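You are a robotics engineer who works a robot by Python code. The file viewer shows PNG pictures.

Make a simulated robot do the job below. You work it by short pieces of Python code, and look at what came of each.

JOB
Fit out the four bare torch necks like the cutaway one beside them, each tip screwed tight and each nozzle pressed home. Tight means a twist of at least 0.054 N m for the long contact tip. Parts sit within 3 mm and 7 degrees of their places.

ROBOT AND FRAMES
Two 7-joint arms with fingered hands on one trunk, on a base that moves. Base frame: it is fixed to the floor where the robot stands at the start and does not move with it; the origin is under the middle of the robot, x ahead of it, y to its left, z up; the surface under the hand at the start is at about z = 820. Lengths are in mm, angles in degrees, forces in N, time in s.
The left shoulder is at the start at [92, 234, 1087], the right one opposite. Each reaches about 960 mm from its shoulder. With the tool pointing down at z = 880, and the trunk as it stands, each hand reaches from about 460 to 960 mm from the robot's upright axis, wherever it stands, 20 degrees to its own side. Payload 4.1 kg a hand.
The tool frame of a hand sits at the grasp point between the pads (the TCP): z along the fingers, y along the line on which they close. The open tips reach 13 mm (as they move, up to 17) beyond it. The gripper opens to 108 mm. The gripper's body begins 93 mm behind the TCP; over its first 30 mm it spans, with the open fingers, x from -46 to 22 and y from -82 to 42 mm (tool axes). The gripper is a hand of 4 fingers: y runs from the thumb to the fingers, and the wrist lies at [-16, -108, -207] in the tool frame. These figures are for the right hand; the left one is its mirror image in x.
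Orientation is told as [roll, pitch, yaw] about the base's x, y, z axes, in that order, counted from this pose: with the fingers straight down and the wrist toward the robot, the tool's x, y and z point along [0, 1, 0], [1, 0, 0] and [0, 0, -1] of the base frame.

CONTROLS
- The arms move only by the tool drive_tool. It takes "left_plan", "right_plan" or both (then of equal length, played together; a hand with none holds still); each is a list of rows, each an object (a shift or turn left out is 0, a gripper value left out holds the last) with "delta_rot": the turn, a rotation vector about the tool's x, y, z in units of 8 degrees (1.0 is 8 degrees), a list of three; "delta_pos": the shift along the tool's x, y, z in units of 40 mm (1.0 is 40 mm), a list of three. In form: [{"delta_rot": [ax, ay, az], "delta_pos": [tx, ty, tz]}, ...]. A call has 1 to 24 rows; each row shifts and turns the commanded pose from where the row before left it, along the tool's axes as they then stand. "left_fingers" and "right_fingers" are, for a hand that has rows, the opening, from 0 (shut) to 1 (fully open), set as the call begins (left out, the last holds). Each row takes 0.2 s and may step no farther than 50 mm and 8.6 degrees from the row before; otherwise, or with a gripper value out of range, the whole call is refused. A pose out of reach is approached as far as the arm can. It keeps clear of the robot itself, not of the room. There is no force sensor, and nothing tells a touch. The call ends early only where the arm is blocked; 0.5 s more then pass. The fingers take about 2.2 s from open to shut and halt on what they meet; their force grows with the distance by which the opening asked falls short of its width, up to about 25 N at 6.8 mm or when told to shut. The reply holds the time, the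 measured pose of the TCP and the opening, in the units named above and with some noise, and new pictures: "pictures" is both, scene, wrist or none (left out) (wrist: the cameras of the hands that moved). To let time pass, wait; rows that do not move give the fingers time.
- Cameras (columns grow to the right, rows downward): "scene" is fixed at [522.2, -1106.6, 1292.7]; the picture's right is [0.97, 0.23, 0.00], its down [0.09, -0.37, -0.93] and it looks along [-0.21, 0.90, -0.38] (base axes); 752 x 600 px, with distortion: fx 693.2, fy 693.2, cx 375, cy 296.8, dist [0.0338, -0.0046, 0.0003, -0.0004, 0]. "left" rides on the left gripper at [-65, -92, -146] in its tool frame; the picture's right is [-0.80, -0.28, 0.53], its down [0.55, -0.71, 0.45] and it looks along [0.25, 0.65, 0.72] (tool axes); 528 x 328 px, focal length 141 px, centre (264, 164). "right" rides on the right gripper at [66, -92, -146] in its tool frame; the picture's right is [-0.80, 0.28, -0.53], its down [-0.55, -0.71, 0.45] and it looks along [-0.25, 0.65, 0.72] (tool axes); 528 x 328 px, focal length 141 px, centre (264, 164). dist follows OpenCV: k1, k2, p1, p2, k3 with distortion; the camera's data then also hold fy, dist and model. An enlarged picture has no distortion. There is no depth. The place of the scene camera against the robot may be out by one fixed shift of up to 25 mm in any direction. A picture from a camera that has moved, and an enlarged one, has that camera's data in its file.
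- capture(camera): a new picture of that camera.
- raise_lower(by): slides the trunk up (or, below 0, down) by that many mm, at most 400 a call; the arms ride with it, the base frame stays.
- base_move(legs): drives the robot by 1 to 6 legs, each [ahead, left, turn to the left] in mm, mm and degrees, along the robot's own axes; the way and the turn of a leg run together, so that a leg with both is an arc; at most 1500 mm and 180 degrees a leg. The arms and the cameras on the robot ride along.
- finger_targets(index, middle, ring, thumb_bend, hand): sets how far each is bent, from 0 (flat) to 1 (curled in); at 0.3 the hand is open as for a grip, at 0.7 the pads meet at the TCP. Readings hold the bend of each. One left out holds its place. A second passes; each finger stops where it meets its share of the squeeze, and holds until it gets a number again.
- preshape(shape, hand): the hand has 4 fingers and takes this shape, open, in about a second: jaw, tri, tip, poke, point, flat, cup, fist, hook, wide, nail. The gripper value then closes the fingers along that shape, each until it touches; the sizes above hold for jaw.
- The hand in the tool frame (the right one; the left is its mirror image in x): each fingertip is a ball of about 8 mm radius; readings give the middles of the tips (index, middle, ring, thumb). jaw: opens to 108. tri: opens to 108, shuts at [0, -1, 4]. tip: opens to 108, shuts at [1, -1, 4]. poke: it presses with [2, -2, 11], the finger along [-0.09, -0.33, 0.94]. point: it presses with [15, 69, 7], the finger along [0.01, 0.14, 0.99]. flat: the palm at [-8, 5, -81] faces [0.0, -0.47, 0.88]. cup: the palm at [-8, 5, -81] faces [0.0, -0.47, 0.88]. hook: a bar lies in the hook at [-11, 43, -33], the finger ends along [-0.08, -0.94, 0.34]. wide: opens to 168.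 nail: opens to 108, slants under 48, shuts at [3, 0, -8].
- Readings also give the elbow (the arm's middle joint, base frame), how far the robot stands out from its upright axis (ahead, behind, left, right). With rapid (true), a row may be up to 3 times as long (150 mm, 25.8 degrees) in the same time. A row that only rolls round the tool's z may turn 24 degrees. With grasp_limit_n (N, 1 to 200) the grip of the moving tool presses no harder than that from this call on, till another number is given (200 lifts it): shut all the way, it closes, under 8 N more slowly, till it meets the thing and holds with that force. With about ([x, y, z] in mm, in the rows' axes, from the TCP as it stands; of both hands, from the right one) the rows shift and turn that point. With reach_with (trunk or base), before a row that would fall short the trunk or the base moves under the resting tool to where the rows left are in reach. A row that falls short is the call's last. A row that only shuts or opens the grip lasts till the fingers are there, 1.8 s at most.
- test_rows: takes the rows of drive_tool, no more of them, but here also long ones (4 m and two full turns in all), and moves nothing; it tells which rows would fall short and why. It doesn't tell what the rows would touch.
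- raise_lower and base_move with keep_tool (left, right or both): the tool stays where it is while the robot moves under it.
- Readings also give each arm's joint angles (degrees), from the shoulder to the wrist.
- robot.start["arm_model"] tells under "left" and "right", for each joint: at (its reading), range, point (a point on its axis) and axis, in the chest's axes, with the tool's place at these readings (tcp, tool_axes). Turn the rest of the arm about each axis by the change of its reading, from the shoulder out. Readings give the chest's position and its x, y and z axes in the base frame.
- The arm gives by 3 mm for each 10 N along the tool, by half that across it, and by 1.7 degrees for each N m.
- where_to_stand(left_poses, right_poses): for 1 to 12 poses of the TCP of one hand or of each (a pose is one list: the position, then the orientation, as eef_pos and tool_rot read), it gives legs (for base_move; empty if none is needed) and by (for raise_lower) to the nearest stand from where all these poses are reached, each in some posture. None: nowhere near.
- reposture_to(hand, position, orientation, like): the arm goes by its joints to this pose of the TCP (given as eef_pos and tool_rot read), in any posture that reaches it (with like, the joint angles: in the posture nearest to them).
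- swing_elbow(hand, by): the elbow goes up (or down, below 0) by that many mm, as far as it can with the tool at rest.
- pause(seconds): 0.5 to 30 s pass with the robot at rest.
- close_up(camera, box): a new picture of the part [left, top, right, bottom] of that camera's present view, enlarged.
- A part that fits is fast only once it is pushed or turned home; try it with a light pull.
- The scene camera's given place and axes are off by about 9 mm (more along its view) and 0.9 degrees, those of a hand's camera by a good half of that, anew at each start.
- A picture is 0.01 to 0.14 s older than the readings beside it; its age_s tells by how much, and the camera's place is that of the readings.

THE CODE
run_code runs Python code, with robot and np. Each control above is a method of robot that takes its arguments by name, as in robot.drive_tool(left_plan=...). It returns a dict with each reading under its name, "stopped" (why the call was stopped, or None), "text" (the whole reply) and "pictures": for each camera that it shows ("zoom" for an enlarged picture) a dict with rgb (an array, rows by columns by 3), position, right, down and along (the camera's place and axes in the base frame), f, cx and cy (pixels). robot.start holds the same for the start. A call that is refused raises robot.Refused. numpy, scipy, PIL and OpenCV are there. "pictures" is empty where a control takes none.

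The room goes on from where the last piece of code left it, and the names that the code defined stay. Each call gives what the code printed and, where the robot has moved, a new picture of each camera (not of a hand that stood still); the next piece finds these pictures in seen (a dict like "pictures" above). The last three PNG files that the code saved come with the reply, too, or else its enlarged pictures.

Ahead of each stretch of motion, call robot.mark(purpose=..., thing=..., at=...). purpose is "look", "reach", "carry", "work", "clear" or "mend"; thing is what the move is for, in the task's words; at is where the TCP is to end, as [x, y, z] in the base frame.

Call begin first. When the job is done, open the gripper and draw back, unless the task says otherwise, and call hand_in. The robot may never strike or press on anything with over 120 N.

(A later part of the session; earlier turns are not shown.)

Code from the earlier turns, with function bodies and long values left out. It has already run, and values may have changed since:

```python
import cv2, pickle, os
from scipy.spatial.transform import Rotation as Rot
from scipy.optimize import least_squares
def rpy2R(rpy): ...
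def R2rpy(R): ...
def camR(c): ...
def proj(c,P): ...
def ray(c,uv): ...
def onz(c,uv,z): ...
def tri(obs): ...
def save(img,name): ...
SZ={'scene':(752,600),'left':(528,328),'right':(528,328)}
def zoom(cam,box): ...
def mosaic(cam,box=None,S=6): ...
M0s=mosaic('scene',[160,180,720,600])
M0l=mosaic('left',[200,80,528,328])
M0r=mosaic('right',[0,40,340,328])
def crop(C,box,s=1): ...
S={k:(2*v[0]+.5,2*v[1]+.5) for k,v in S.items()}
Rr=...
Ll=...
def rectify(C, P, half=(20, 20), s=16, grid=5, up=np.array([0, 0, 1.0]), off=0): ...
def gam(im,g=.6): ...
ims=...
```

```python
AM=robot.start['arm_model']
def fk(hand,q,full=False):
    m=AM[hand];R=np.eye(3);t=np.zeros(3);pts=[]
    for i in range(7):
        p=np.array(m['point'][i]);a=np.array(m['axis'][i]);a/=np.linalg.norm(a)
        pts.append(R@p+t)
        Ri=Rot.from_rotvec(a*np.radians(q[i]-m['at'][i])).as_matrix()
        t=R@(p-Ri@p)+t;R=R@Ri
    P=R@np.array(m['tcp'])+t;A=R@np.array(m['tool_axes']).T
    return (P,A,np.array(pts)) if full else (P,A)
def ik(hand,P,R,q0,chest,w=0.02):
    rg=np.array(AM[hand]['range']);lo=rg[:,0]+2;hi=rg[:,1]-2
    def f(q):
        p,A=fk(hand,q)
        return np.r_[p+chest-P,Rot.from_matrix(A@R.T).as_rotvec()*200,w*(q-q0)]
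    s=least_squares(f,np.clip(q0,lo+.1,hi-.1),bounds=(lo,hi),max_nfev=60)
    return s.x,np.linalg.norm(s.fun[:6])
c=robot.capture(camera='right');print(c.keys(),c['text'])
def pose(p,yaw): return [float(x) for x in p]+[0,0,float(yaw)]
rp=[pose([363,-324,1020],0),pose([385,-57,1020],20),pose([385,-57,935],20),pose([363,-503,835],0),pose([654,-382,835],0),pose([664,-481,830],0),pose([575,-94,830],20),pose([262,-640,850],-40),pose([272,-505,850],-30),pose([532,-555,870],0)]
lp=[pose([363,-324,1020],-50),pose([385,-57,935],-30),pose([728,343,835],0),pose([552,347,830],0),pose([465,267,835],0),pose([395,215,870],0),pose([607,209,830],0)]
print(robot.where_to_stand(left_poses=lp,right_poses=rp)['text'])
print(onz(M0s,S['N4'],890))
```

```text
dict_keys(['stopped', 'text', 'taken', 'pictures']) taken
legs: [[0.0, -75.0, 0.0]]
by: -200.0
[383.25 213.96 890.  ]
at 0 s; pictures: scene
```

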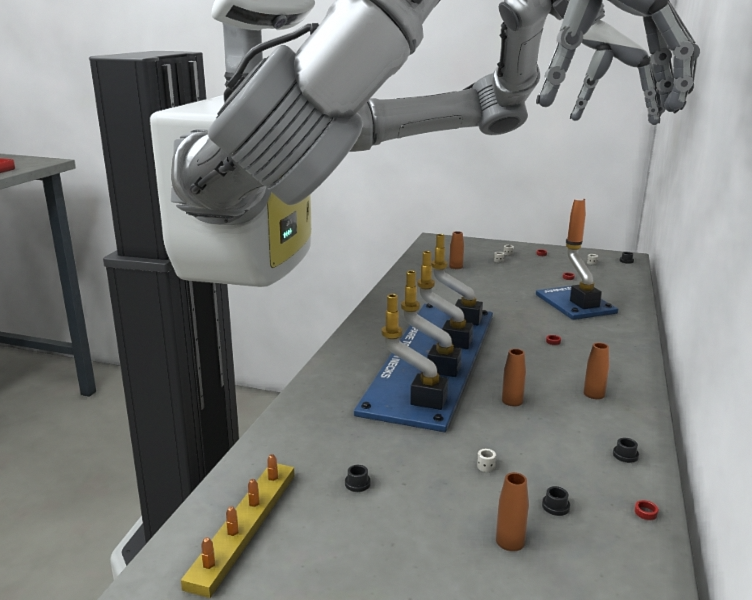

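```python
q0={h:np.array(AM[h]['at']) for h in AM}
pts={'right':dict(Ahi=[363,-324,1030],Alo=[363,-324,935],Dhi=[385,-57,1030],Dlo=[385,-57,935],K1=[363,-503,835],K3=[654,-382,835],R1=[664,-481,830],R2=[575,-94,830],T1=[262,-640,850]),
'left':dict(Ahi=[363,-324,1030],Bhi=[370,-234,1030],Dhi=[385,-57,1030],Dlo=[385,-57,935],K4=[728,343,835],R4=[552,347,830],N4=[385,214,880])}
def scan(hand,P,chest):
    s='';q=q0[hand].copy();res={}
    q,e=ik(hand,np.array(P,float),rpy2R([0,0,0]),q,chest);qq=q.copy()
    for sg in (1,-1):
        q=qq.copy()
        for y in range(0,151,30):
            q,e=ik(hand,np.array(P,float),rpy2R([0,0,sg*y]),q,chest);res[sg*y]=e<1.5
    return ''.join(('0' if y==0 else '#') if res[y] else '.' for y in sorted(res))
for b,l,h in [(100,-50,0),(150,-50,0),(150,-50,80),(200,-80,0)]:
    chest=np.array([4-b+6,l-2,1068.4-9+h])
    print(b,l,h)
    for hand in pts: print('  ',hand,' '.join(k+':'+scan(hand,P,chest) for k,P in pts[hand].items()))
```

```text
100 -50 0
   right Ahi:#####0#.... Alo:#####0#.... Dhi:#####0##... Dlo:#####0##.## K1:#####0.#... K3:.####0..... R1:.####0..... R2:#####0#.##. T1:#####.###..
   left Ahi:#####0##... Bhi:#####0###.. Dhi:#####0###.. Dlo:#####0###.. K4:....#0###.. R4:#####0##### N4:####.......
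150 -50 0
   right Ahi:#####0#.... Alo:#####0#.... Dhi:#####0##.## Dlo:#####0##.## K1:#####0..... K3:..###0..... R1:..###...... R2:..###0#.##. T1:#####.##...
   left Ahi:#####0##... Bhi:#####0###.. Dhi:#####0####. Dlo:#####0###.. K4:.....0##... R4:.####0##### N4:#####0.##..
150 -50 80
   right Ahi:#####0#.... Alo:#####0#.... Dhi:#####0##.## Dlo:#####0##### K1:#####0..... K3:..###0.#... R1:..###...... R2:..###0#.##. T1:#####.##...
   left Ahi:#####0##... Bhi:#####0###.. Dhi:#####0###.. Dlo:#####0###.. K4:.....0##... R4:.####0##### N4:#####0##...
200 -80 0
   right Ahi:#####0#.... Alo:#####0#.... Dhi:.####0#..## Dlo:#####0#..## K1:#####0..... K3:...##0..... R1:...##...... R2:...##0#.#.. T1:#####.##...
   left Ahi:.####0##... Bhi:#####0###.. Dhi:#####0####. Dlo:#####0####. K4:........... R4:...##0####. N4:#####0####.
at 0 s; pictures: none, as the robot has not moved
```

```python
LAST=robot.start
def meas(hand,r=None):
    r=r or LAST
    return np.array(r[hand+'_eef_pos'],float),rpy2R(r[hand+'_tool_rot'])
def mkrows(P,R,poses):
    rows=[]
    for P2,R2 in poses:
        rows.append({'delta_pos':[float(x) for x in R.T@(P2-P)/40],'delta_rot':[float(x) for x in np.degrees(Rot.from_matrix(R.T@R2).as_rotvec())/8]})
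        P,R=P2,R2
    return rows
def test(hand,wps,off=np.zeros(3)):
    P,R=meas(hand)
    rows=mkrows(P,R,[(np.array(w[:3],float)+off,rpy2R([0,0,w[3]])) for w in wps])
    return robot.test_rows(**{hand+'_plan':rows})
off=np.array([150,50,-80.])
r=test('right',[[363,-324,990,0]]+[[363,-324,990,y] for y in (15,30,45,60,75,90)],off);print(r)
r=test('right',[[363,-324,990,0]]+[[363,-324,990,-y] for y in (30,60,90,120,150,180)],off);print(r['text'])
```

```text
{'stopped': None, 'text': 'right hand would fall short: row 4, 5, 6, 7 (row 4: joint 7 at its end (1 is at the shoulder); short by 2.0 mm and 9.0 degrees; another posture of the arm reaches the last pose; with reach_with the robot looks for a place from which the rows are in reach)\nright fingertips at the last pose, as now bent (base frame): [[503.0, -213.0, 906.0], [522.0, -212.0, 906.0], [540.0, -212.0, 910.0], [519.0, -335.0, 908.0]]', 'right hand would fall short': 'row 4, 5, 6, 7 (row 4: joint 7 at its end (1 is at the shoulder); short by 2.0 mm and 9.0 degrees; another posture of the arm reaches the last pose; with reach_with the robot looks for a place from which the rows are in reach)', 'right fingertips at the last pose, as now bent (base frame)': [[503.0, -213.0, 906.0], [522.0, -212.0, 906.0], [540.0, -212.0, 910.0], [519.0, -335.0, 908.0]], 'pictures': {}}
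every row is in reach
right fingertips at the last pose, as now bent (base frame): [[451.0, -283.0, 906.0], [450.0, -264.0, 906.0], [450.0, -246.0, 910.0], [573.0, -267.0, 908.0]]
at 0 s; pictures: scene
```

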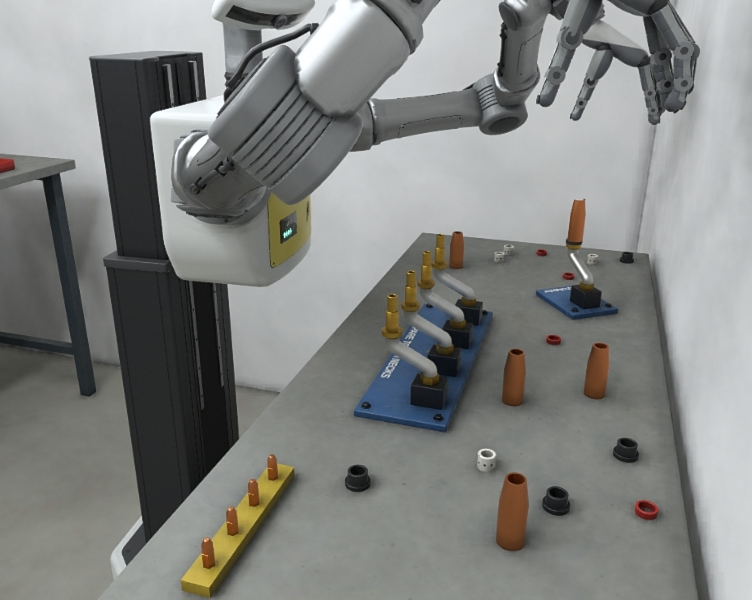

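```python
def ok(hand,wps,off):
    t=test(hand,wps,off)['text'].split('\n')[0]
    return 'ok' if t.startswith('every') else t[t.find('short:')+7:][:75]
PP={'right':dict(A=[363,-324,1020,0],D=[385,-57,1020,10],Dlo=[385,-57,930,10],K1=[363,-503,830,-20],K2=[576,-491,830,-20],K3=[654,-382,830,-20],R1=[664,-481,828,-40],R2=[575,-94,828,0],T1=[262,-640,850,-40],T4=[272,-505,850,-30]),
'left':dict(A=[363,-324,1020,-45],B=[370,-234,1020,-40],D=[385,-57,1020,-20],Dlo=[385,-57,930,-20],K4=[728,343,830,20],R4=[552,347,828,0],W2=[465,267,830,0],N4=[385,214,880,0])}
for b,l,h in [(130,-50,0),(130,-50,80),(160,-30,40)]:
    off=np.array([b,-l,-h],float);print(b,l,h)
    for hand in PP:
        for k,w in PP[hand].items():
            s=ok(hand,[w],off)
            if s!='ok':print('  ',hand,k,s)
```

```text
130 -50 0
130 -50 80
160 -30 40
at 0 s; pictures: scene
```

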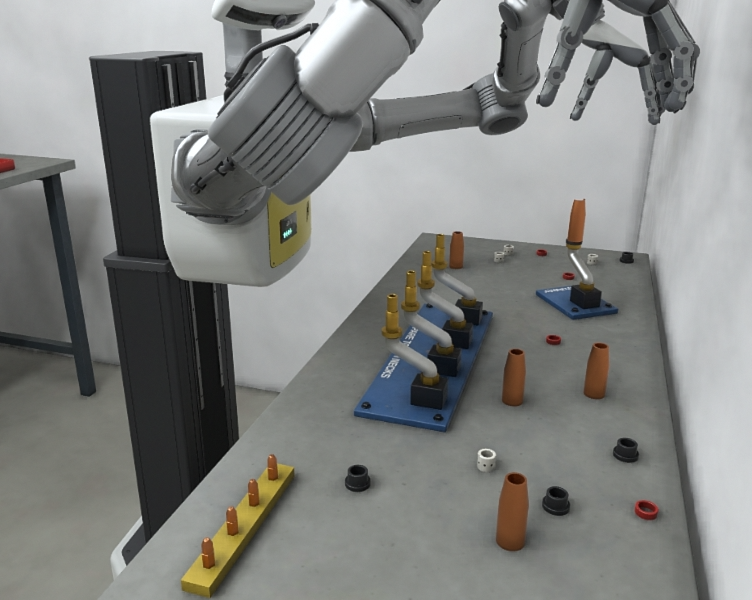

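```python
from matplotlib.path import Path as _P
```

```text
Traceback (most recent call last):
  File "code11", line 2, in <module>
    from matplotlib.path import Path as _P
ModuleNotFoundError: No module named 'matplotlib'
at 0 s; pictures: none, as the robot has not moved
```

```python
from scipy.ndimage import map_coordinates, gaussian_filter
# profiles: closed polygon (r,z) counter-clockwise, origin = reference point; third item 1 = use crease edge too
def tube(ri,ro,h,c=.6,ci=.6):  # origin at top centre
    return [(ri+ci,-h,0),(ro-c,-h,0),(ro,-h+c,0),(ro,-c,0),(ro-c,0,0),(ri+ci,0,0),(ri,-ci,1),(ri,-h+ci,0)]
def profK(h=17,ro=11,rf=14,ri=8.25,hf=5,c=.6): return [(ri+c,-h,0),(rf-c,-h,0),(rf,-h+c,0),(rf,-h+hf-c,0),(rf-c,-h+hf,0),(ro,-h+hf,0),(ro,-c,0),(ro-c,0,0),(ri+c,0,0),(ri,-c,1),(ri,-h+c,0)]
def profN(h=72,ro=14,rt=10,ri=8,hc=26): return [(11.2,-h,0),(ro-.4,-h,0),(ro,-h+.4,0),(ro,-hc,0),(rt,0,0),(ri,0,1),(ri,-2,0),(11.2,-hc,0)]
def profNeck(r1=6.5,h1=20,r2=8,h2=46,r3=13,h3=52,ri=4,c=.6): return [(0.01,-h3,0),(r3,-h3,0),(r3,-h2,0),(r2,-h2,0),(r2,-h1-1,0),(r2-1,-h1,0),(r1,-h1,0),(r1,-c,0),(r1-c,0,0),(ri+.5,0,0),(ri,-.5,1),(ri,-12,0),(.01,-12,0)]
def profT(h=30,r=5,rt=2.3,hc=7,hh=15,rh=5.4): return [(0.01,-h,0),(rh,-h,0),(rh,-hh,0),(r,-hh,0),(r,-hc,0),(rt,0,1),(.01,0,0)]
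PROF={'K':profK(),'R':tube(8.25,11,8),'W':tube(6.75,10,18),'N':profN(),'neck':profNeck(),'T':profT()}
def kind(n): return 'neck' if n in 'ABCD' else n[0]
def inside(prof,r,z):
    p=np.array(prof)[:,:2];x1,y1=p[:,0],p[:,1];x2,y2=np.roll(x1,-1),np.roll(y1,-1)
    r=r[...,None];z=z[...,None]
    with np.errstate(all='ignore'):
        c=((y1>z)!=(y2>z))&(r<(x2-x1)*(z-y1)/(y2-y1)+x1)
    return c.sum(-1)%2==1
def samples(prof,e,step=.8,zr=None):
    # e: eye in object frame. returns points, tangents, ids
    p=np.array(prof,float);n=len(p);X=[];T=[];ID=[]
    d=np.roll(p[:,:2],-1,0)-p[:,:2];L=np.linalg.norm(d,axis=1);nr=np.stack([d[:,1],-d[:,0]],1)/L[:,None]
    for i in range(n):
        r,z,cr=p[i]
        if r>.1:
            a=np.arange(0,2*np.pi,step/r);u=np.stack([np.cos(a),np.sin(a),0*a],1);P=u*r+[0,0,z];v=e-P
            f1=nr[i-1,0]*(u*v).sum(1)+nr[i-1,1]*v[:,2]>0;f2=nr[i,0]*(u*v).sum(1)+nr[i,1]*v[:,2]>0
            cvx=d[i-1,0]*d[i,1]-d[i-1,1]*d[i,0]>0
            m=((f1!=f2)&cvx)|((cr>0)&f1&f2)
            X.append(P[m]);T.append(np.stack([-u[:,1],u[:,0],0*a],1)[m]);ID+=[(i,0,aa) for aa in a[m]]
        if L[i]>2.5 and nr[i,0]>.3:
            rho=np.hypot(e[0],e[1]);cs=(nr[i,0]*r-nr[i,1]*(e[2]-z))/(nr[i,0]*rho)
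            if abs(cs)<1:
                for sg in(1,-1):
                    a=np.arctan2(e[1],e[0])+sg*np.arccos(cs);u=np.array([np.cos(a),np.sin(a),0])
                    t=np.arange(.5,L[i]-.4,step)/L[i];q=p[i,:2]+t[:,None]*d[i]
                    X.append(q[:,:1]*u+q[:,1:]*[0,0,1]);T.append(np.tile((d[i,0]*u+[0,0,d[i,1]])/L[i],(len(t),1)));ID+=[(i,tt,a) for tt in t]
    X=np.vstack(X);T=np.vstack(T);ID=np.array(ID)
    v=e-X;v/=np.linalg.norm(v,axis=1)[:,None];s=np.r_[np.arange(.8,30,.6),np.arange(30,90,2)]
    Q=X[:,None]+v[:,None]*s[None,:,None]
    m=~inside(prof,np.hypot(Q[...,0],Q[...,1])+.03,Q[...,2]).any(1)
    if zr is not None: m&=(X[:,2]>=zr[0])&(X[:,2]<=zr[1])
    return X[m],T[m],ID[m]
def feat(C):
    if 'ft' not in C:
        im=C['rgb'].astype(np.float32);lg=np.sqrt(im+8)*16
        y=lg.mean(2);C['ft']=np.stack([cv2.GaussianBlur(a,(0,0),1.) for a in (y,1.5*(lg[...,0]-lg[...,1]),1.5*((lg[...,0]+lg[...,1])/2-lg[...,2]))],-1)
    return C['ft']
def gradat(C,uv,nrm,s):
    F=feat(C);Q=uv[:,None]+nrm[:,None]*s[None,:,None]
    a=cv2.remap(F,(Q[...,0]+.5*nrm[:,None,0]).astype(np.float32),(Q[...,1]+.5*nrm[:,None,1]).astype(np.float32),cv2.INTER_CUBIC,borderMode=cv2.BORDER_REPLICATE)
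    b=cv2.remap(F,(Q[...,0]-.5*nrm[:,None,0]).astype(np.float32),(Q[...,1]-.5*nrm[:,None,1]).astype(np.float32),cv2.INTER_CUBIC,borderMode=cv2.BORDER_REPLICATE)
    g=np.linalg.norm(a-b,axis=-1)
    H,W=F.shape[:2];g[(Q[...,0]<1)|(Q[...,0]>W-2)|(Q[...,1]<1)|(Q[...,1]>H-2)]=0
    return g
def model2d(C,prof,P,R=np.eye(3),zr=None):
    X,T,ID=samples(prof,R.T@(C['position']-P),zr=zr);W=X@R.T+P
    uv=proj(C,W);t=proj(C,W+.05*T@R.T)-uv;t/=np.linalg.norm(t,axis=1)[:,None]
    return X,uv,np.stack([-t[:,1],t[:,0]],1),ID
def edges(C,uv,nrm,w):
    s=np.arange(-w,w+.01,.25);g=gradat(C,uv,nrm,s)
    k=(g*np.exp(-.5*(s/w)**2)).argmax(1);gm=g[np.arange(len(g)),k]
    k=g.argmax(1) if False else k
    okk=(k>0)&(k<len(s)-1)&(gm>2.0)
    # centroid refinement about the peak
    wt=np.clip(g-.7*gm[:,None],0,None)*(abs(s[None]-s[k][:,None])<1.6)
    d=(wt*s).sum(1)/(wt.sum(1)+1e-9)
    return d,np.where(okk,np.minimum(gm,8)/8,0)
def coarse(C,uv,nrm,rng):
    F=feat(C);x0=int(max(uv[:,0].min()-rng-3,0));y0=int(max(uv[:,1].min()-rng-3,0))
    F=F[y0:int(max(uv[:,1].max()+rng+4,y0+3)),x0:int(max(uv[:,0].max()+rng+4,x0+3))]
    gy,gx=np.gradient(F,axis=(0,1));H,W=F.shape[:2]
    sc=np.zeros((2*rng+1,2*rng+1));dd=np.arange(-rng,rng+1)
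    for (u,v),n in zip(uv[::2]-[x0,y0],nrm[::2]):
        xs=int(round(u))+dd;ys=int(round(v))+dd;mx=(xs>=0)&(xs<W);my=(ys>=0)&(ys<H)
        if not mx.any() or not my.any(): continue
        sl=(slice(ys[my][0],ys[my][-1]+1),slice(xs[mx][0],xs[mx][-1]+1))
        sc[np.ix_(my,mx)]+=np.minimum(np.linalg.norm(gx[sl]*n[0]+gy[sl]*n[1],axis=-1),8)
    j,i=np.unravel_index(cv2.GaussianBlur(sc,(0,0),1).argmax(),sc.shape);return np.array([dd[i],dd[j]],float)
def fit2d(C,prof,P,R=np.eye(3),rng=12,zr=None,scale=True):
    # returns pixel of reference point
    P=np.array(P,float).copy();cr=camR(C)
    def move(P,dp,ds=0):
        dep=(P-C['position'])@cr[2];P2=P+(cr[0]*dp[0]+cr[1]*dp[1])*dep/C['f'];return C['position']+(P2-C['position'])/(1+ds)
    if rng:
        X,uv,n,_=model2d(C,prof,P,R,zr);P=move(P,coarse(C,uv,n,int(rng)))
    for w in (4,3,2.5,2.5):
        X,uv,n,_=model2d(C,prof,P,R,zr);d,wt=edges(C,uv,n,w)
        J=np.stack([((proj(C,X@R.T+move(P,dp,ds))-uv)*n).sum(1)/e for dp,ds,e in(((.1,0),0,.1),((0,.1),0,.1),((0,0),.001,.001))],1)
        x=np.zeros(3)
        for it in range(8):
            res=d-J@x;ww=wt/(1+(res/.8)**2)
            x=np.linalg.solve(J.T@(J*ww[:,None])+np.diag([1e-3,1e-3,3e3 if scale else 1e12]),J.T@(ww*d))
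        P=move(P,x[:2],x[2])
    res=d-J@x;inl=(wt>0)&(abs(res)<1.2)
    return dict(uv=proj(C,P),P=P,inl=inl.mean(),rms=np.sqrt((res[inl]**2).mean()) if inl.any() else 9,pts=uv)
def show(C,ptsl,pad=25,size=300,g=.7):
    al=np.vstack(ptsl);c=(al.min(0)+al.max(0))/2;h=(al.max(0)-al.min(0)).max()/2+pad;s=size/(2*h)
    M=np.array([[s,0,size/2-s*c[0]],[0,s,size/2-s*c[1]]]);im=gam(cv2.warpAffine(C['rgb'],M,(size,size),flags=cv2.INTER_CUBIC),g).copy()
    for pts,col in zip(ptsl,[(0,255,0),(0,255,255),(255,0,255),(255,255,0)]*3):
        for p in (pts*s+M[:,2])[::2]: cv2.circle(im,(int(p[0]*16),int(p[1]*16)),10,col,-1,cv2.LINE_AA,4)
    return im
def sheet(ims,name,n=5):
    while len(ims)%n and len(ims)>n: ims=ims+[ims[0]*0]
    save(np.vstack([np.hstack(ims[i:i+n]) for i in range(0,len(ims),n)]),name)
ZT={'K':835,'R':826,'W':836,'N':890,'neck':967,'T':860}
ims=[];F0={}
for k in S:
    if k[0] in 'bct': continue
    f=fit2d(M0s,PROF[kind(k)],onz(M0s,S[k],ZT[kind(k)]));F0[k]=f
    print(k,f['P'],round(f['inl'],2),round(f['rms'],2));ims.append(show(M0s,[f['pts']],pad=8,size=250))
sheet(ims,'a.png',6)
```

```text
K1 [ 362.85 -503.17  834.78] 0.76 0.41
K2 [ 572.42 -491.22  833.85] 0.77 0.41
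K3 [ 652.34 -376.92  831.9 ] 0.78 0.38
K4 [725.53 365.37 823.85] 0.72 0.36
W1 [ 496.52 -441.7   835.69] 0.99 0.26
W2 [464.4  293.15 828.02] 0.95 0.3
W3 [480.78 340.62 829.18] 0.95 0.32
W4 [653.38 323.77 827.35] 0.95 0.38
R1 [ 661.68 -480.33  824.41] 1.0 0.39
R2 [572.84 -83.43 820.19] 1.0 0.26
R3 [603.4  224.32 817.39] 1.0 0.24
R4 [551.04 361.62 816.77] 0.99 0.33
N1 [ 528.93 -556.93  891.21] 0.7 0.59
N2 [ 518.79 -288.97  889.74] 0.86 0.62
N3 [ 624.93 -243.64  888.79] 0.79 0.64
N4 [381.86 228.67 885.52] 0.88 0.69
A [ 362.95 -325.56  968.07] 0.89 0.66
B [ 370.16 -235.42  967.59] 0.84 0.65
C [ 377.46 -145.57  967.2 ] 0.88 0.66
D [384.64 -55.55 966.79] 0.82 0.64
T1 [ 262.51 -656.96  854.96] 0.62 0.54
T2 [ 261.1  -602.97  846.29] 0.61 0.51
T3 [ 265.93 -559.94  848.48] 0.71 0.52
T4 [ 269.25 -513.99  847.48] 0.78 0.49
at 0 s; pictures: a.png
```

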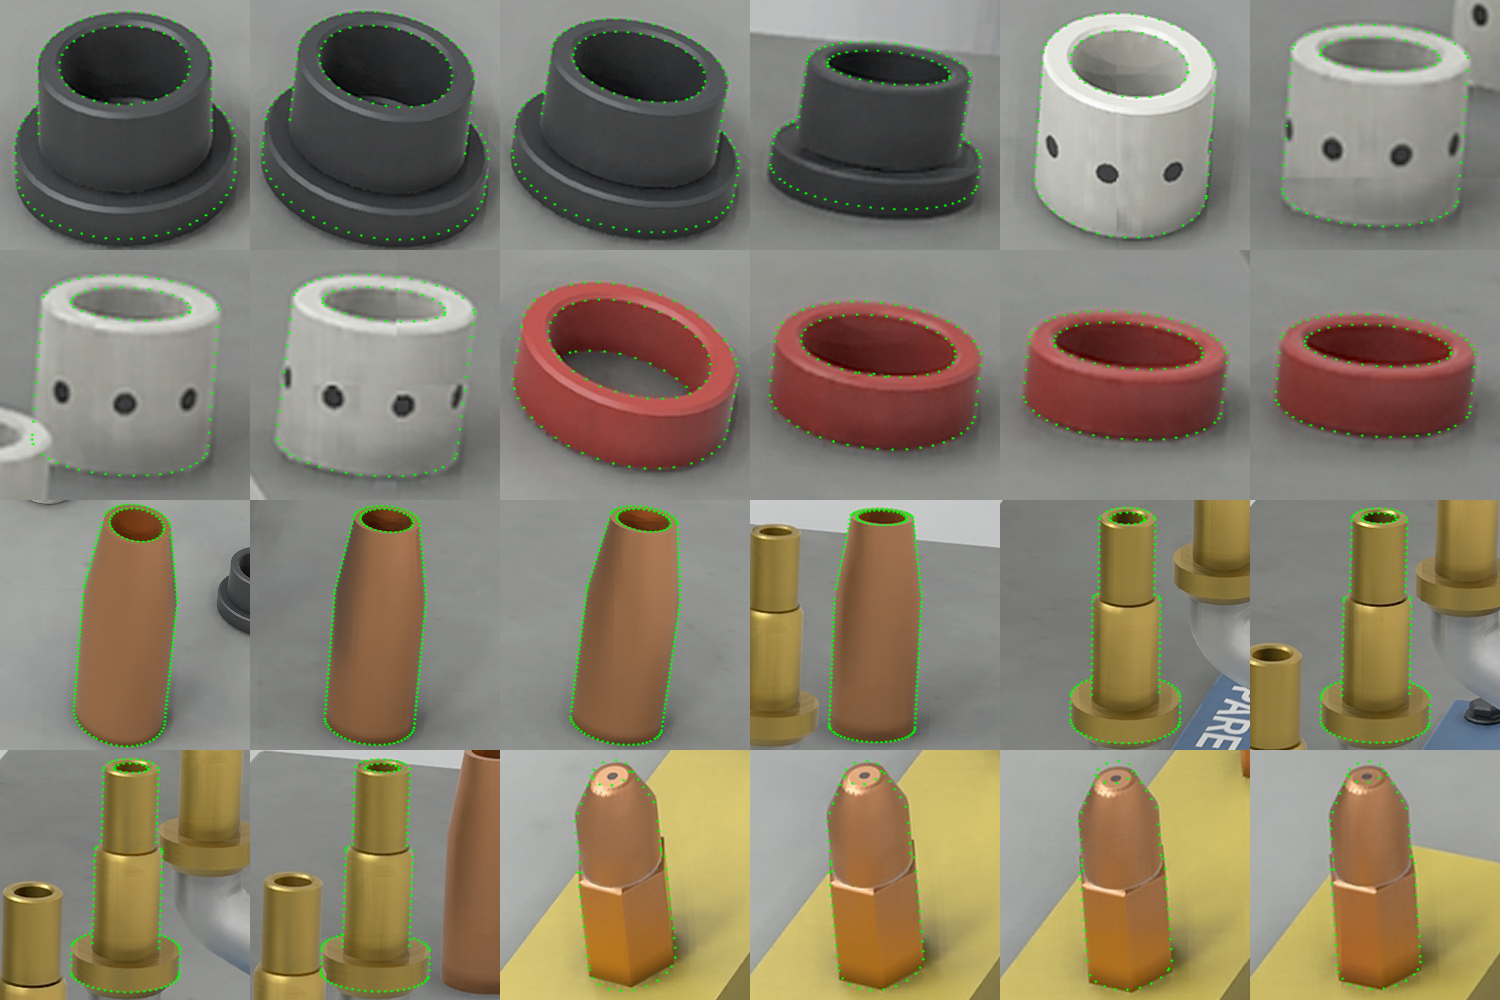

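```python
PROF['K']=profK(h=18)
HT={'K':18,'R':8,'W':18,'N':72}
VIEWS=[]   # dict(cam,pos,R(cam->world),tcp,obs{name:(x,y,w)})
def nrmz(C,uv): return ((uv[0]-C['cx'])/C['f'],(uv[1]-C['cy'])/C['f'])
def newview(C,cam,tcp=None):
    v=dict(cam=cam,pos=np.array(C['position']),R=camR(C).T,tcp=None if tcp is None else np.array(tcp,float),obs={});VIEWS.append(v);return v
DEL={c:np.zeros(6) for c in ('scene','left','right')}
def corr(C,cam=None):
    cam=cam or C['cam'];d=DEL[cam];raw=C.get('raw') or dict(position=np.array(C['position']),R=camR(C).T)
    R=raw['R']@Rot.from_rotvec(np.radians(d[3:])).as_matrix();D=dict(C);D.update(raw=raw,cam=cam,position=raw['position']+raw['R']@d[:3],right=R[:,0],down=R[:,1],along=R[:,2]);return D
vs=newview(M0s,'scene');vr=newview(M0r,'right',robot.start['right_eef_pos']);vl=newview(M0l,'left',robot.start['left_eef_pos'])
OBJ={};ims=[]
for k in S:
    if k[0] in 'bct':
        vs['obs'][k]=nrmz(M0s,S[k])+(3.,)
        ob=[(M0s,S[k])]
        for v,M,D in((vr,M0r,Rr),(vl,M0l,Ll)):
            if k in D: v['obs'][k]=nrmz(M,D[k])+(3.,);ob.append((M,D[k]))
        OBJ[k]=tri(ob)[0]
    else:
        f=fit2d(M0s,PROF[kind(k)],F0[k]['P']);vs['obs'][k]=nrmz(M0s,f['uv'])+(.5 if k[0]!='T' else 1.5,);OBJ[k]=f['P']
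for v,M,D in((vr,M0r,Rr),(vl,M0l,Ll)):
    for k in D:
        if k[0] in 'bct':continue
        f=fit2d(M,PROF[kind(k)],onz(M,D[k],ZT[kind(k)]),rng=6);print(v['cam'],k,f['P'],round(f['inl'],2),round(f['rms'],2));ims.append(show(M,[f['pts']],pad=8,size=200))
        if f['inl']>.4: v['obs'][k]=nrmz(M,f['uv'])+(.5 if f['inl']>.7 else 1.5,)
sheet(ims,'a.png',8)
ZTAB=820.;SIGP=.25;SIGR=.05
def BA(verbose=True):
    global ZTAB
    names=[k for k in OBJ if any(k in v['obs'] for v in VIEWS)];ix={k:i for i,k in enumerate(names)}
    cams=['scene','left','right'];hv=[v for v in VIEWS if v['cam']!='scene'];n0=18+3;n1=n0+3*len(names)
    x0=np.r_[np.concatenate([DEL[c] for c in cams]),ZTAB,HT['N'],90,np.concatenate([OBJ[k] for k in names]),np.concatenate([v.get('eps',np.zeros(6)) for v in hv])]
    for i,v in enumerate(hv): v['i']=i
    for v in VIEWS:
        v['_k']=np.array([ix[k] for k in v['obs']],int);v['_o']=np.array(list(v['obs'].values())).reshape(-1,3)
    def vres(v,x,Pn):
        d=x[6*cams.index(v['cam']):][:6];R=v['R']@Rot.from_rotvec(np.radians(d[3:])).as_matrix();p=v['pos']+v['R']@d[:3];f=4160 if v['cam']=='scene' else 847
        if v['cam']!='scene':
            e=x[n1+6*v['i']:][:6];E=Rot.from_rotvec(np.radians(e[3:])).as_matrix();R=E@R;p=v['tcp']+E@(p-v['tcp'])+e[:3]
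        q=(Pn[v['_k']]-p)@R;return (q[:,:2]/q[:,2:]-v['_o'][:,:2])*f/v['_o'][:,2:]
    def fun(x):
        Pn=x[n0:n1].reshape(-1,3);r=[vres(v,x,Pn).ravel() for v in VIEWS]
        r=[np.sign(a)*np.sqrt(2*4*(np.sqrt(1+a*a/4)-1)) for a in r]
        r.append(x[:18]/np.r_[[18]*3,[.7]*3,[4]*3,[.4]*3,[4]*3,[.4]*3])
        r.append((x[n1:].reshape(-1,6)/np.r_[[SIGP]*3,[SIGR]*3]).ravel())
        c=[(x[18]-820)/5,(x[19]-72)/1,(x[20]-90)/.2]
        for k in names:
            if k[0] in HT and len(k)==2: c.append((Pn[ix[k],2]-x[18]-(x[19] if k[0]=='N' else HT[k[0]]))/.1)
        nk=[Pn[ix[k]] for k in 'ABCD']
        for a,b in zip(nk,nk[1:]): c+=[(a[2]-b[2])/.05,(np.linalg.norm(a-b)-x[20])/.05]
        c+=list((nk[0]+nk[2]-2*nk[1])[:2]/.1)+list((nk[1]+nk[3]-2*nk[2])[:2]/.1)
        for k in('T1','T2','T3','T4'):
            c.append((Pn[ix[k],2]-x[18]-42)/4);c.append((Pn[ix[k],2]-Pn[ix['T1'],2])/.2)
        return np.concatenate(r+[c])
    s=least_squares(fun,x0,x_scale=1.,max_nfev=30);x=s.x
    for i,c in enumerate(cams): DEL[c]=x[6*i:6*i+6].copy()
    ZTAB=x[18];HT['N']=x[19]
    for k in names: OBJ[k]=x[n0+3*ix[k]:][:3].copy()
    for v in hv: v['eps']=x[n1+6*v['i']:][:6].copy()
    cov=np.linalg.inv(s.jac.T@s.jac);sd=np.sqrt(np.diag(cov))
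    if verbose:
        print('cost',round(s.cost,1),'dof',len(s.fun)-len(x),'ztab',x[18:21],sd[18])
        for i,c in enumerate(cams): print(c,DEL[c],'+-',sd[6*i:6*i+6])
        Pn=x[n0:n1].reshape(-1,3)
        for j,v in enumerate(VIEWS):
            rr=np.linalg.norm(vres(v,x,Pn),axis=1);bad={k:round(float(a),1) for k,a in zip(v['obs'],rr) if a>2.5}
            if bad or j>=len(VIEWS)-3: print(j,v['cam'],len(rr),v.get('eps'),bad)
    return {k:sd[n0+3*ix[k]:][:3] for k in names}
sd=BA()
for k in OBJ:
    if k[0] not in 'bct':print(k,OBJ[k],sd[k])
```

```text
right K2 [ 579.83 -494.43  833.47] 0.95 0.36
right K3 [ 659.98 -382.11  833.93] 0.92 0.36
right K4 [733.02 341.82 836.36] 0.76 0.34
right W1 [ 503.83 -443.65  828.69] 0.94 0.41
right R1 [ 672.54 -486.03  814.94] 0.97 0.35
right R2 [582.07 -89.19 821.36] 0.96 0.34
right R3 [612.88 212.26 824.71] 0.66 0.3
right N1 [ 536.16 -558.83  883.18] 1.0 0.48
right N2 [ 526.72 -287.01  885.81] 0.88 0.45
right N3 [ 635.06 -242.16  882.54] 0.92 0.34
right C [ 384.73 -146.64  966.57] 0.78 0.52
left R2 [572.18 -94.59 828.71] 0.99 0.44
left R3 [605.48 209.59 823.45] 0.96 0.43
left R4 [554.07 346.73 823.59] 0.99 0.32
left N3 [ 623.81 -247.35  892.66] 0.95 0.54
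left W3 [485.02 335.13 825.35] 0.3 0.58
cost 7.4 dof 64 ztab [820.5   71.83  89.99] 2.644221239808948
scene [-1.51  0.47 -1.52  0.18  0.31 -0.16] +- [5.07 2.66 4.09 0.03 0.23 0.11]
left [ 0.19 -0.95  3.82 -0.07 -0.33 -0.11] +- [2.84 2.95 2.75 0.23 0.2  0.21]
right [ 0.4   1.31 -3.44 -0.11 -0.02 -0.06] +- [2.87 2.85 2.76 0.18 0.16 0.19]
0 scene 34 None {}
1 right 21 [-0.01 -0.    0.01 -0.    0.    0.  ] {}
2 left 11 [ 0.01  0.   -0.01  0.   -0.    0.  ] {}
K1 [ 366.49 -504.9   838.5 ] [3.39 3.19 2.65]
K2 [ 575.27 -493.9   838.49] [3.36 3.08 2.64]
K3 [ 655.01 -382.22  838.5 ] [3.2  3.04 2.64]
K4 [728.47 339.88 838.5 ] [3.7  3.37 2.65]
W1 [ 499.76 -441.72  838.51] [3.25 3.04 2.64]
W2 [471.1  278.71 838.5 ] [3.5  3.64 2.65]
W3 [487.38 330.06 838.5 ] [3.59 3.39 2.65]
W4 [658.28 308.86 838.5 ] [3.59 3.34 2.65]
R1 [ 664.59 -481.98  828.5 ] [3.38 3.13 2.65]
R2 [577.11 -91.75 828.5 ] [3.01 2.9  2.64]
R3 [608.36 209.43 828.49] [3.35 3.1  2.65]
R4 [557.1  344.55 828.5 ] [3.64 3.33 2.65]
N1 [ 531.57 -555.35  892.31] [3.48 3.14 2.59]
N2 [ 522.45 -287.41  892.34] [3.03 2.93 2.59]
N3 [ 628.88 -243.15  892.33] [3.02 2.96 2.59]
N4 [388.14 223.   892.33] [3.43 3.31 2.59]
A [ 366.53 -327.36  971.57] [3.09 3.   2.55]
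B [ 374.12 -237.69  971.57] [3.01 2.98 2.54]
C [ 381.71 -148.02  971.57] [2.97 2.96 2.54]
D [389.28 -58.35 971.57] [2.99 2.96 2.54]
T1 [ 268.29 -662.05  862.5 ] [4.   4.05 3.32]
T2 [ 272.11 -618.52  862.5 ] [3.95 4.07 3.32]
T3 [ 275.84 -574.57  862.5 ] [3.79 4.18 3.32]
T4 [ 279.6  -530.83  862.5 ] [3.7  4.44 3.32]
at 0 s; pictures: a.png
```

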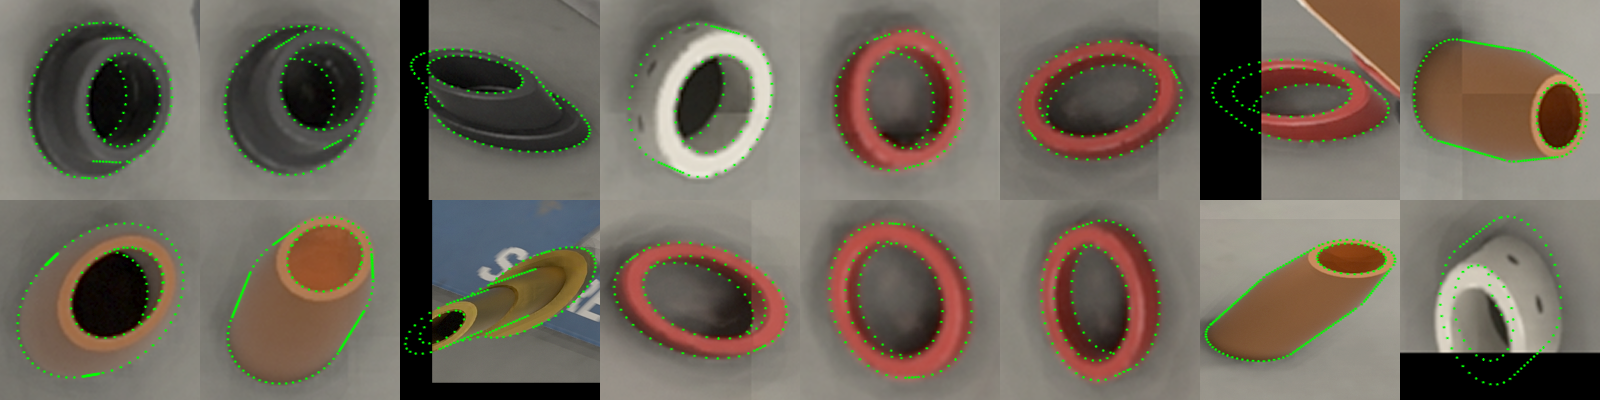

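```python
for b,l,h in [(110,-50,150),(130,-50,120)]:
    off=np.array([b,-l,-h],float);print(b,l,h)
    for hand in PP:
        for k,w in PP[hand].items():
            s=ok(hand,[w],off)
            if s!='ok':print('  ',hand,k,s)
    for k in 'AD':
        p=list(OBJ[k]+[0,0,15])
        print(k,ok('right',[p+[y] for y in (0,15,30,45,60,75)],off),'|',ok('right',[p+[-y] for y in (0,30,60,90,120,150,180)],off))
print(onz(robot.start['pictures']['scene'],(88,393),0))
for uv in [(1461,222),(1612,1255),(787,158),(5,1043)]: print(onz(corr(M0s),2*np.array(uv),820))
```

```text
110 -50 150
A row 4, 5, 6 (row 4: joint 7 at its end (1 is at the shoulder); short by 1.0 | ok
D ok | ok
130 -50 120
A row 4, 5, 6 (row 4: joint 7 at its end (1 is at the shoulder); short by 1.0 | ok
D ok | ok
[-1007.83   820.98     0.  ]
[779.08 403.18 820.  ]
[ 696.   -592.38  820.  ]
[283.54 444.79 820.  ]
[ 193.77 -616.7   820.  ]
at 0 s; pictures: scene
```

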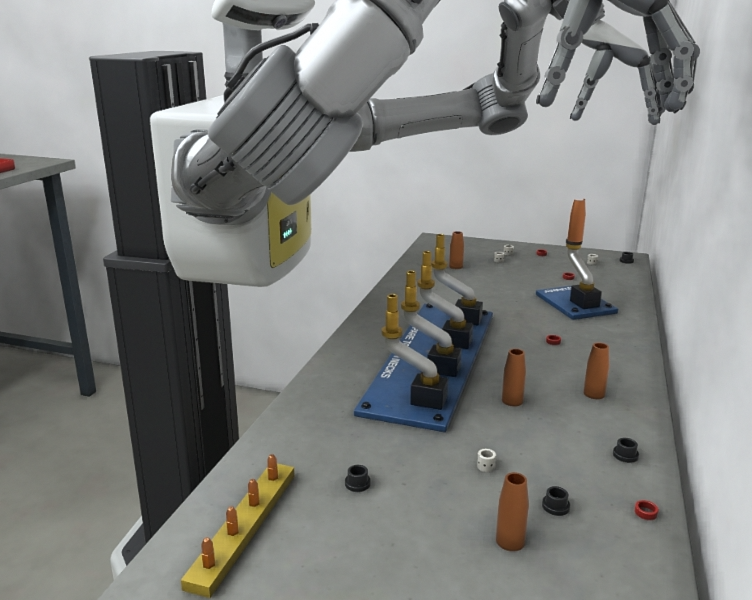

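```python
def brief(r,hands=('left','right')):
    s=f"t={r['time_s']} stopped={r['stopped']}"
    for h in hands: s+=f"\n {h}: {r[h+'_eef_pos']} {r[h+'_tool_rot']} w={r[h+'_grip_width']} {r[h+'_shape']} bend={r[h+'_bend']}\n   tips={r[h+'_fingertips']} q={r[h+'_joint angles']} elbow={r[h+'_elbow']}"
    print(s)
robot.mark(purpose='reach',thing='torch necks and their parts',at=[474,-380,1215])
LAST=robot.base_move(legs=[[-115,-50,0]]);brief(LAST)
LAST=robot.raise_lower(by=140,keep_tool='both');print(LAST['text'])
```

```text
t=1.4 stopped=None
 left: [533.3, 84.1, 1136.0] [0.0, 0.3, 0.1] w=107.7 jaw bend=[0.3, 0.3, 0.3, 0.3]
   tips=[[-8.4, 60.5, 3.9], [9.6, 62.0, 4.5], [28.1, 61.8, 0.7], [7.2, -60.9, 1.9]] q=[83.8, 45.2, -35.8, 109.1, 65.5, -113.7, 66.3] elbow=[321.2, 342.4, 1123.0]
 right: [476.2, -376.4, 1211.8] [0.0, 0.3, 0.1] w=107.6 jaw bend=[0.3, 0.3, 0.3, 0.3]
   tips=[[9.1, 60.8, 3.3], [-9.3, 61.7, 4.2], [-27.9, 62.4, -0.1], [-6.5, -61.2, 2.3]] q=[89.3, 75.7, -35.3, 85.8, -98.0, 103.5, -151.3] elbow=[192.8, -578.0, 1203.4]
time_s: 4.1
left_eef_pos: [531.1, 83.6, 1137.0]
left_tool_rot: [0.1, 0.1, 0.0]
left_grip_width: 107.7
left_shape: jaw
left_bend: [0.3, 0.3, 0.3, 0.3]
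left_fingertips: [[-8.4, 60.5, 3.9], [9.6, 62.0, 4.5], [28.1, 61.8, 0.7], [7.2, -60.9, 1.9]]
left_joint angles: [68.7, 45.6, -41.6, 119.2, 54.1, -106.0, 70.2]
left_elbow: [305.1, 370.6, 1171.2]
right_eef_pos: [472.5, -378.9, 1213.1]
right_tool_rot: [0.0, 0.1, 0.0]
right_grip_width: 107.6
right_shape: jaw
right_bend: [0.3, 0.3, 0.3, 0.3]
right_fingertips: [[9.1, 60.8, 3.3], [-9.3, 61.7, 4.2], [-27.9, 62.4, -0.1], [-6.5, -61.2, 2.3]]
right_joint angles: [70.0, 81.2, -34.1, 102.1, -99.1, 88.8, -143.6]
right_elbow: [155.3, -615.3, 1286.8]
trunk travel left (down, up): [-715.0, 225.0]
robot x, y, heading: [-114.1, -48.7, -0.1]
stands out: [728.0, 289.0, 499.0, 645.0]
chest position: [-110.4, -50.2, 1207.7]
chest axes: [[1.0, 0.0, -0.0041], [0.0, 1.0, 0.0009], [0.0041, -0.0009, 1.0]]
at 4 s; pictures: scene, right, left
```

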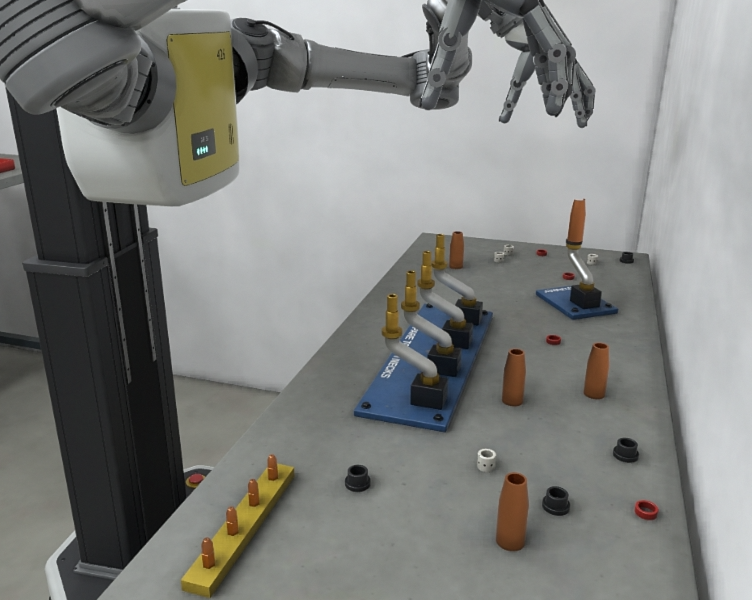

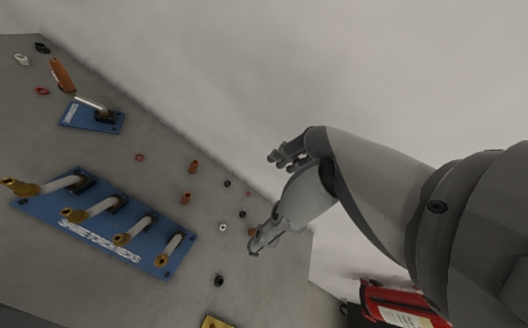

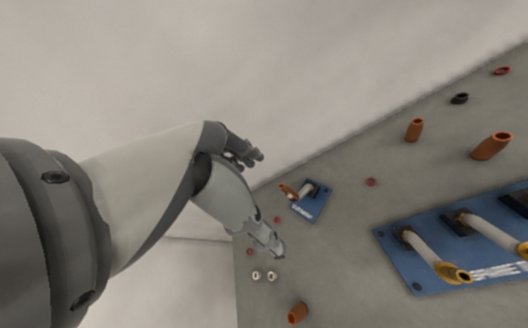

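```python
F00={'scene':(693.2,375,296.8),'left':(141.2,264,164),'right':(141.2,264,164)}
def basecam(cam):
    z=zoom(cam,[0,0,SZ[cam][0]/6,SZ[cam][1]/6]);z['cam']=cam;z=corr(z);f,cx,cy=F00[cam]
    B=dict(z);B.update(f=f,cx=cx,cy=cy);B.pop('rgb');return B
def tile(cam,P,B=None):
    B=B or basecam(cam);W,H=SZ[cam];u,v=proj(B,P);tw,th=W/6,H/6
    x=min(max(u-tw/2,0),W-tw);y=min(max(v-th/2,0),H-th)
    z=zoom(cam,[x,y,x+tw,y+th]);z['cam']=cam;return corr(z)
def getpose(hand,B):
    # tool pose consistent with the camera's raw data
    Rm,tm=MOUNT[hand];R=B['raw']['R']@Rm.T;return B['raw']['position']-R@tm,R
MOUNT={}
for h,M in(('left',M0l),('right',M0r)):
    P,R=meas(h,robot.start);MOUNT[h]=(R.T@camR(M).T,R.T@(M['position']-P))
ONTABLE=set(k for k in OBJ if k[0] not in 'bct')
def observe(cam,names=None,rng=8,add=True,minl=.6,name='a.png',quiet=False):
    B=basecam(cam);W,H=SZ[cam];tiles=[];ims=[];out={}
    v=dict(cam=cam,pos=B['raw']['position'],R=B['raw']['R'],tcp=getpose(cam,B)[0] if cam!='scene' else None,obs={});txt=[]
    for k in (names or sorted(ONTABLE)):
        P=OBJ[k];pr=PROF[kind(k)]
        if (P-B['position'])@B['along']<60: continue
        u=proj(B,P)
        if not(4<u[0]<W-4 and 4<u[1]<H-4): continue
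        if cam!='scene' and not names and hidden(cam,u): continue
        C=None
        for t in tiles:
            uv=model2d(t,pr,P)[1]
            if uv.min()>10 and uv[:,0].max()<W-10 and uv[:,1].max()<H-10: C=t;break
        if C is None:
            C=tile(cam,P+[0,0,max(min(p[1] for p in pr)/2,-20)],B);tiles.append(C)
        f=fit2d(C,pr,P,rng=rng);d=f['uv']-proj(C,P);good=f['inl']>minl and np.linalg.norm(d)<rng+2
        txt.append(f"{k}:{f['inl']:.2f}({d[0]:.1f},{d[1]:.1f}){'' if good else 'X'}")
        im=show(C,[f['pts']],pad=8,size=150);cv2.putText(im,k+('' if good else ' X'),(2,12),0,.45,(255,255,0),1);ims.append(im)
        if good: v['obs'][k]=nrmz(C,f['uv'])+((.5 if f['inl']>.8 else 1.)*(2 if k[0]=='T' else 1),)
    if add and v['obs']: VIEWS.append(v)
    if not quiet: print(cam,' '.join(txt))
    if name and ims: sheet(ims,name,10)
    return v
HANDPOLY=np.array([(528,140),(450,150),(325,125),(300,128),(268,155),(285,175),(275,205),(246,240),(250,258),(305,228),(335,205),(400,270),(450,328),(528,328)],np.float32)
def hidden(cam,u):
    x=u[0] if cam=='right' else 528-u[0]
    return cv2.pointPolygonTest(HANDPOLY,(float(x),float(u[1])),False)>0
observe('right',name='a.png');observe('left',name='b.png');sd=BA()
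z=tile('left',[590,100,975]);save(cv2.resize(gam(z['rgb'],.8)[40:290,130:400],None,fx=3,fy=3,interpolation=cv2.INTER_CUBIC),'c.png')
```

```text
right A:0.96(3.0,-7.4) B:0.83(4.7,-7.8) C:0.83(7.4,-7.8)X D:0.87(12.1,-7.6)X K1:0.84(1.8,-5.3) K2:0.91(2.0,-3.4) K3:0.86(2.4,-3.3) K4:0.95(9.4,-2.6) N2:0.91(3.1,-4.1) N3:1.00(3.2,-3.5) R1:0.98(2.4,-3.2) R2:0.99(4.6,-4.4) R3:1.00(9.0,-3.6) W1:0.93(2.3,-3.9) W4:1.00(10.4,-2.8)X
left D:0.66(-8.6,4.2) K3:0.94(-8.0,6.1)X N2:0.90(-11.3,5.7)X N3:0.89(-6.5,4.7) N4:0.98(-6.3,1.9) R1:0.97(-10.0,7.4)X R2:0.96(-4.6,2.6) R3:1.00(-2.8,1.6) R4:1.00(-3.0,1.7) W2:0.97(-3.2,1.8) W3:0.96(-3.0,1.6)
cost 26.1 dof 104 ztab [821.6   71.56  89.7 ] 2.539645104839246
scene [-3.94 -0.72  2.25  0.18  0.48 -0.09] +- [3.58 2.57 3.32 0.02 0.13 0.06]
left [ 0.74 -2.    4.25 -0.01 -0.19  0.02] +- [2.75 2.78 2.64 0.13 0.11 0.11]
right [-0.69  1.65 -3.56 -0.26 -0.05  0.01] +- [2.74 2.77 2.65 0.09 0.09 0.11]
2 left 11 [-0.04  0.26 -0.12  0.08  0.01  0.01] {}
3 right 12 [-0.36  0.05 -0.23  0.02  0.1   0.05] {}
4 left 8 [ 0.06 -0.26  0.11 -0.08 -0.01 -0.01] {}
at 4 s; pictures: a.png, b.png, c.png
```

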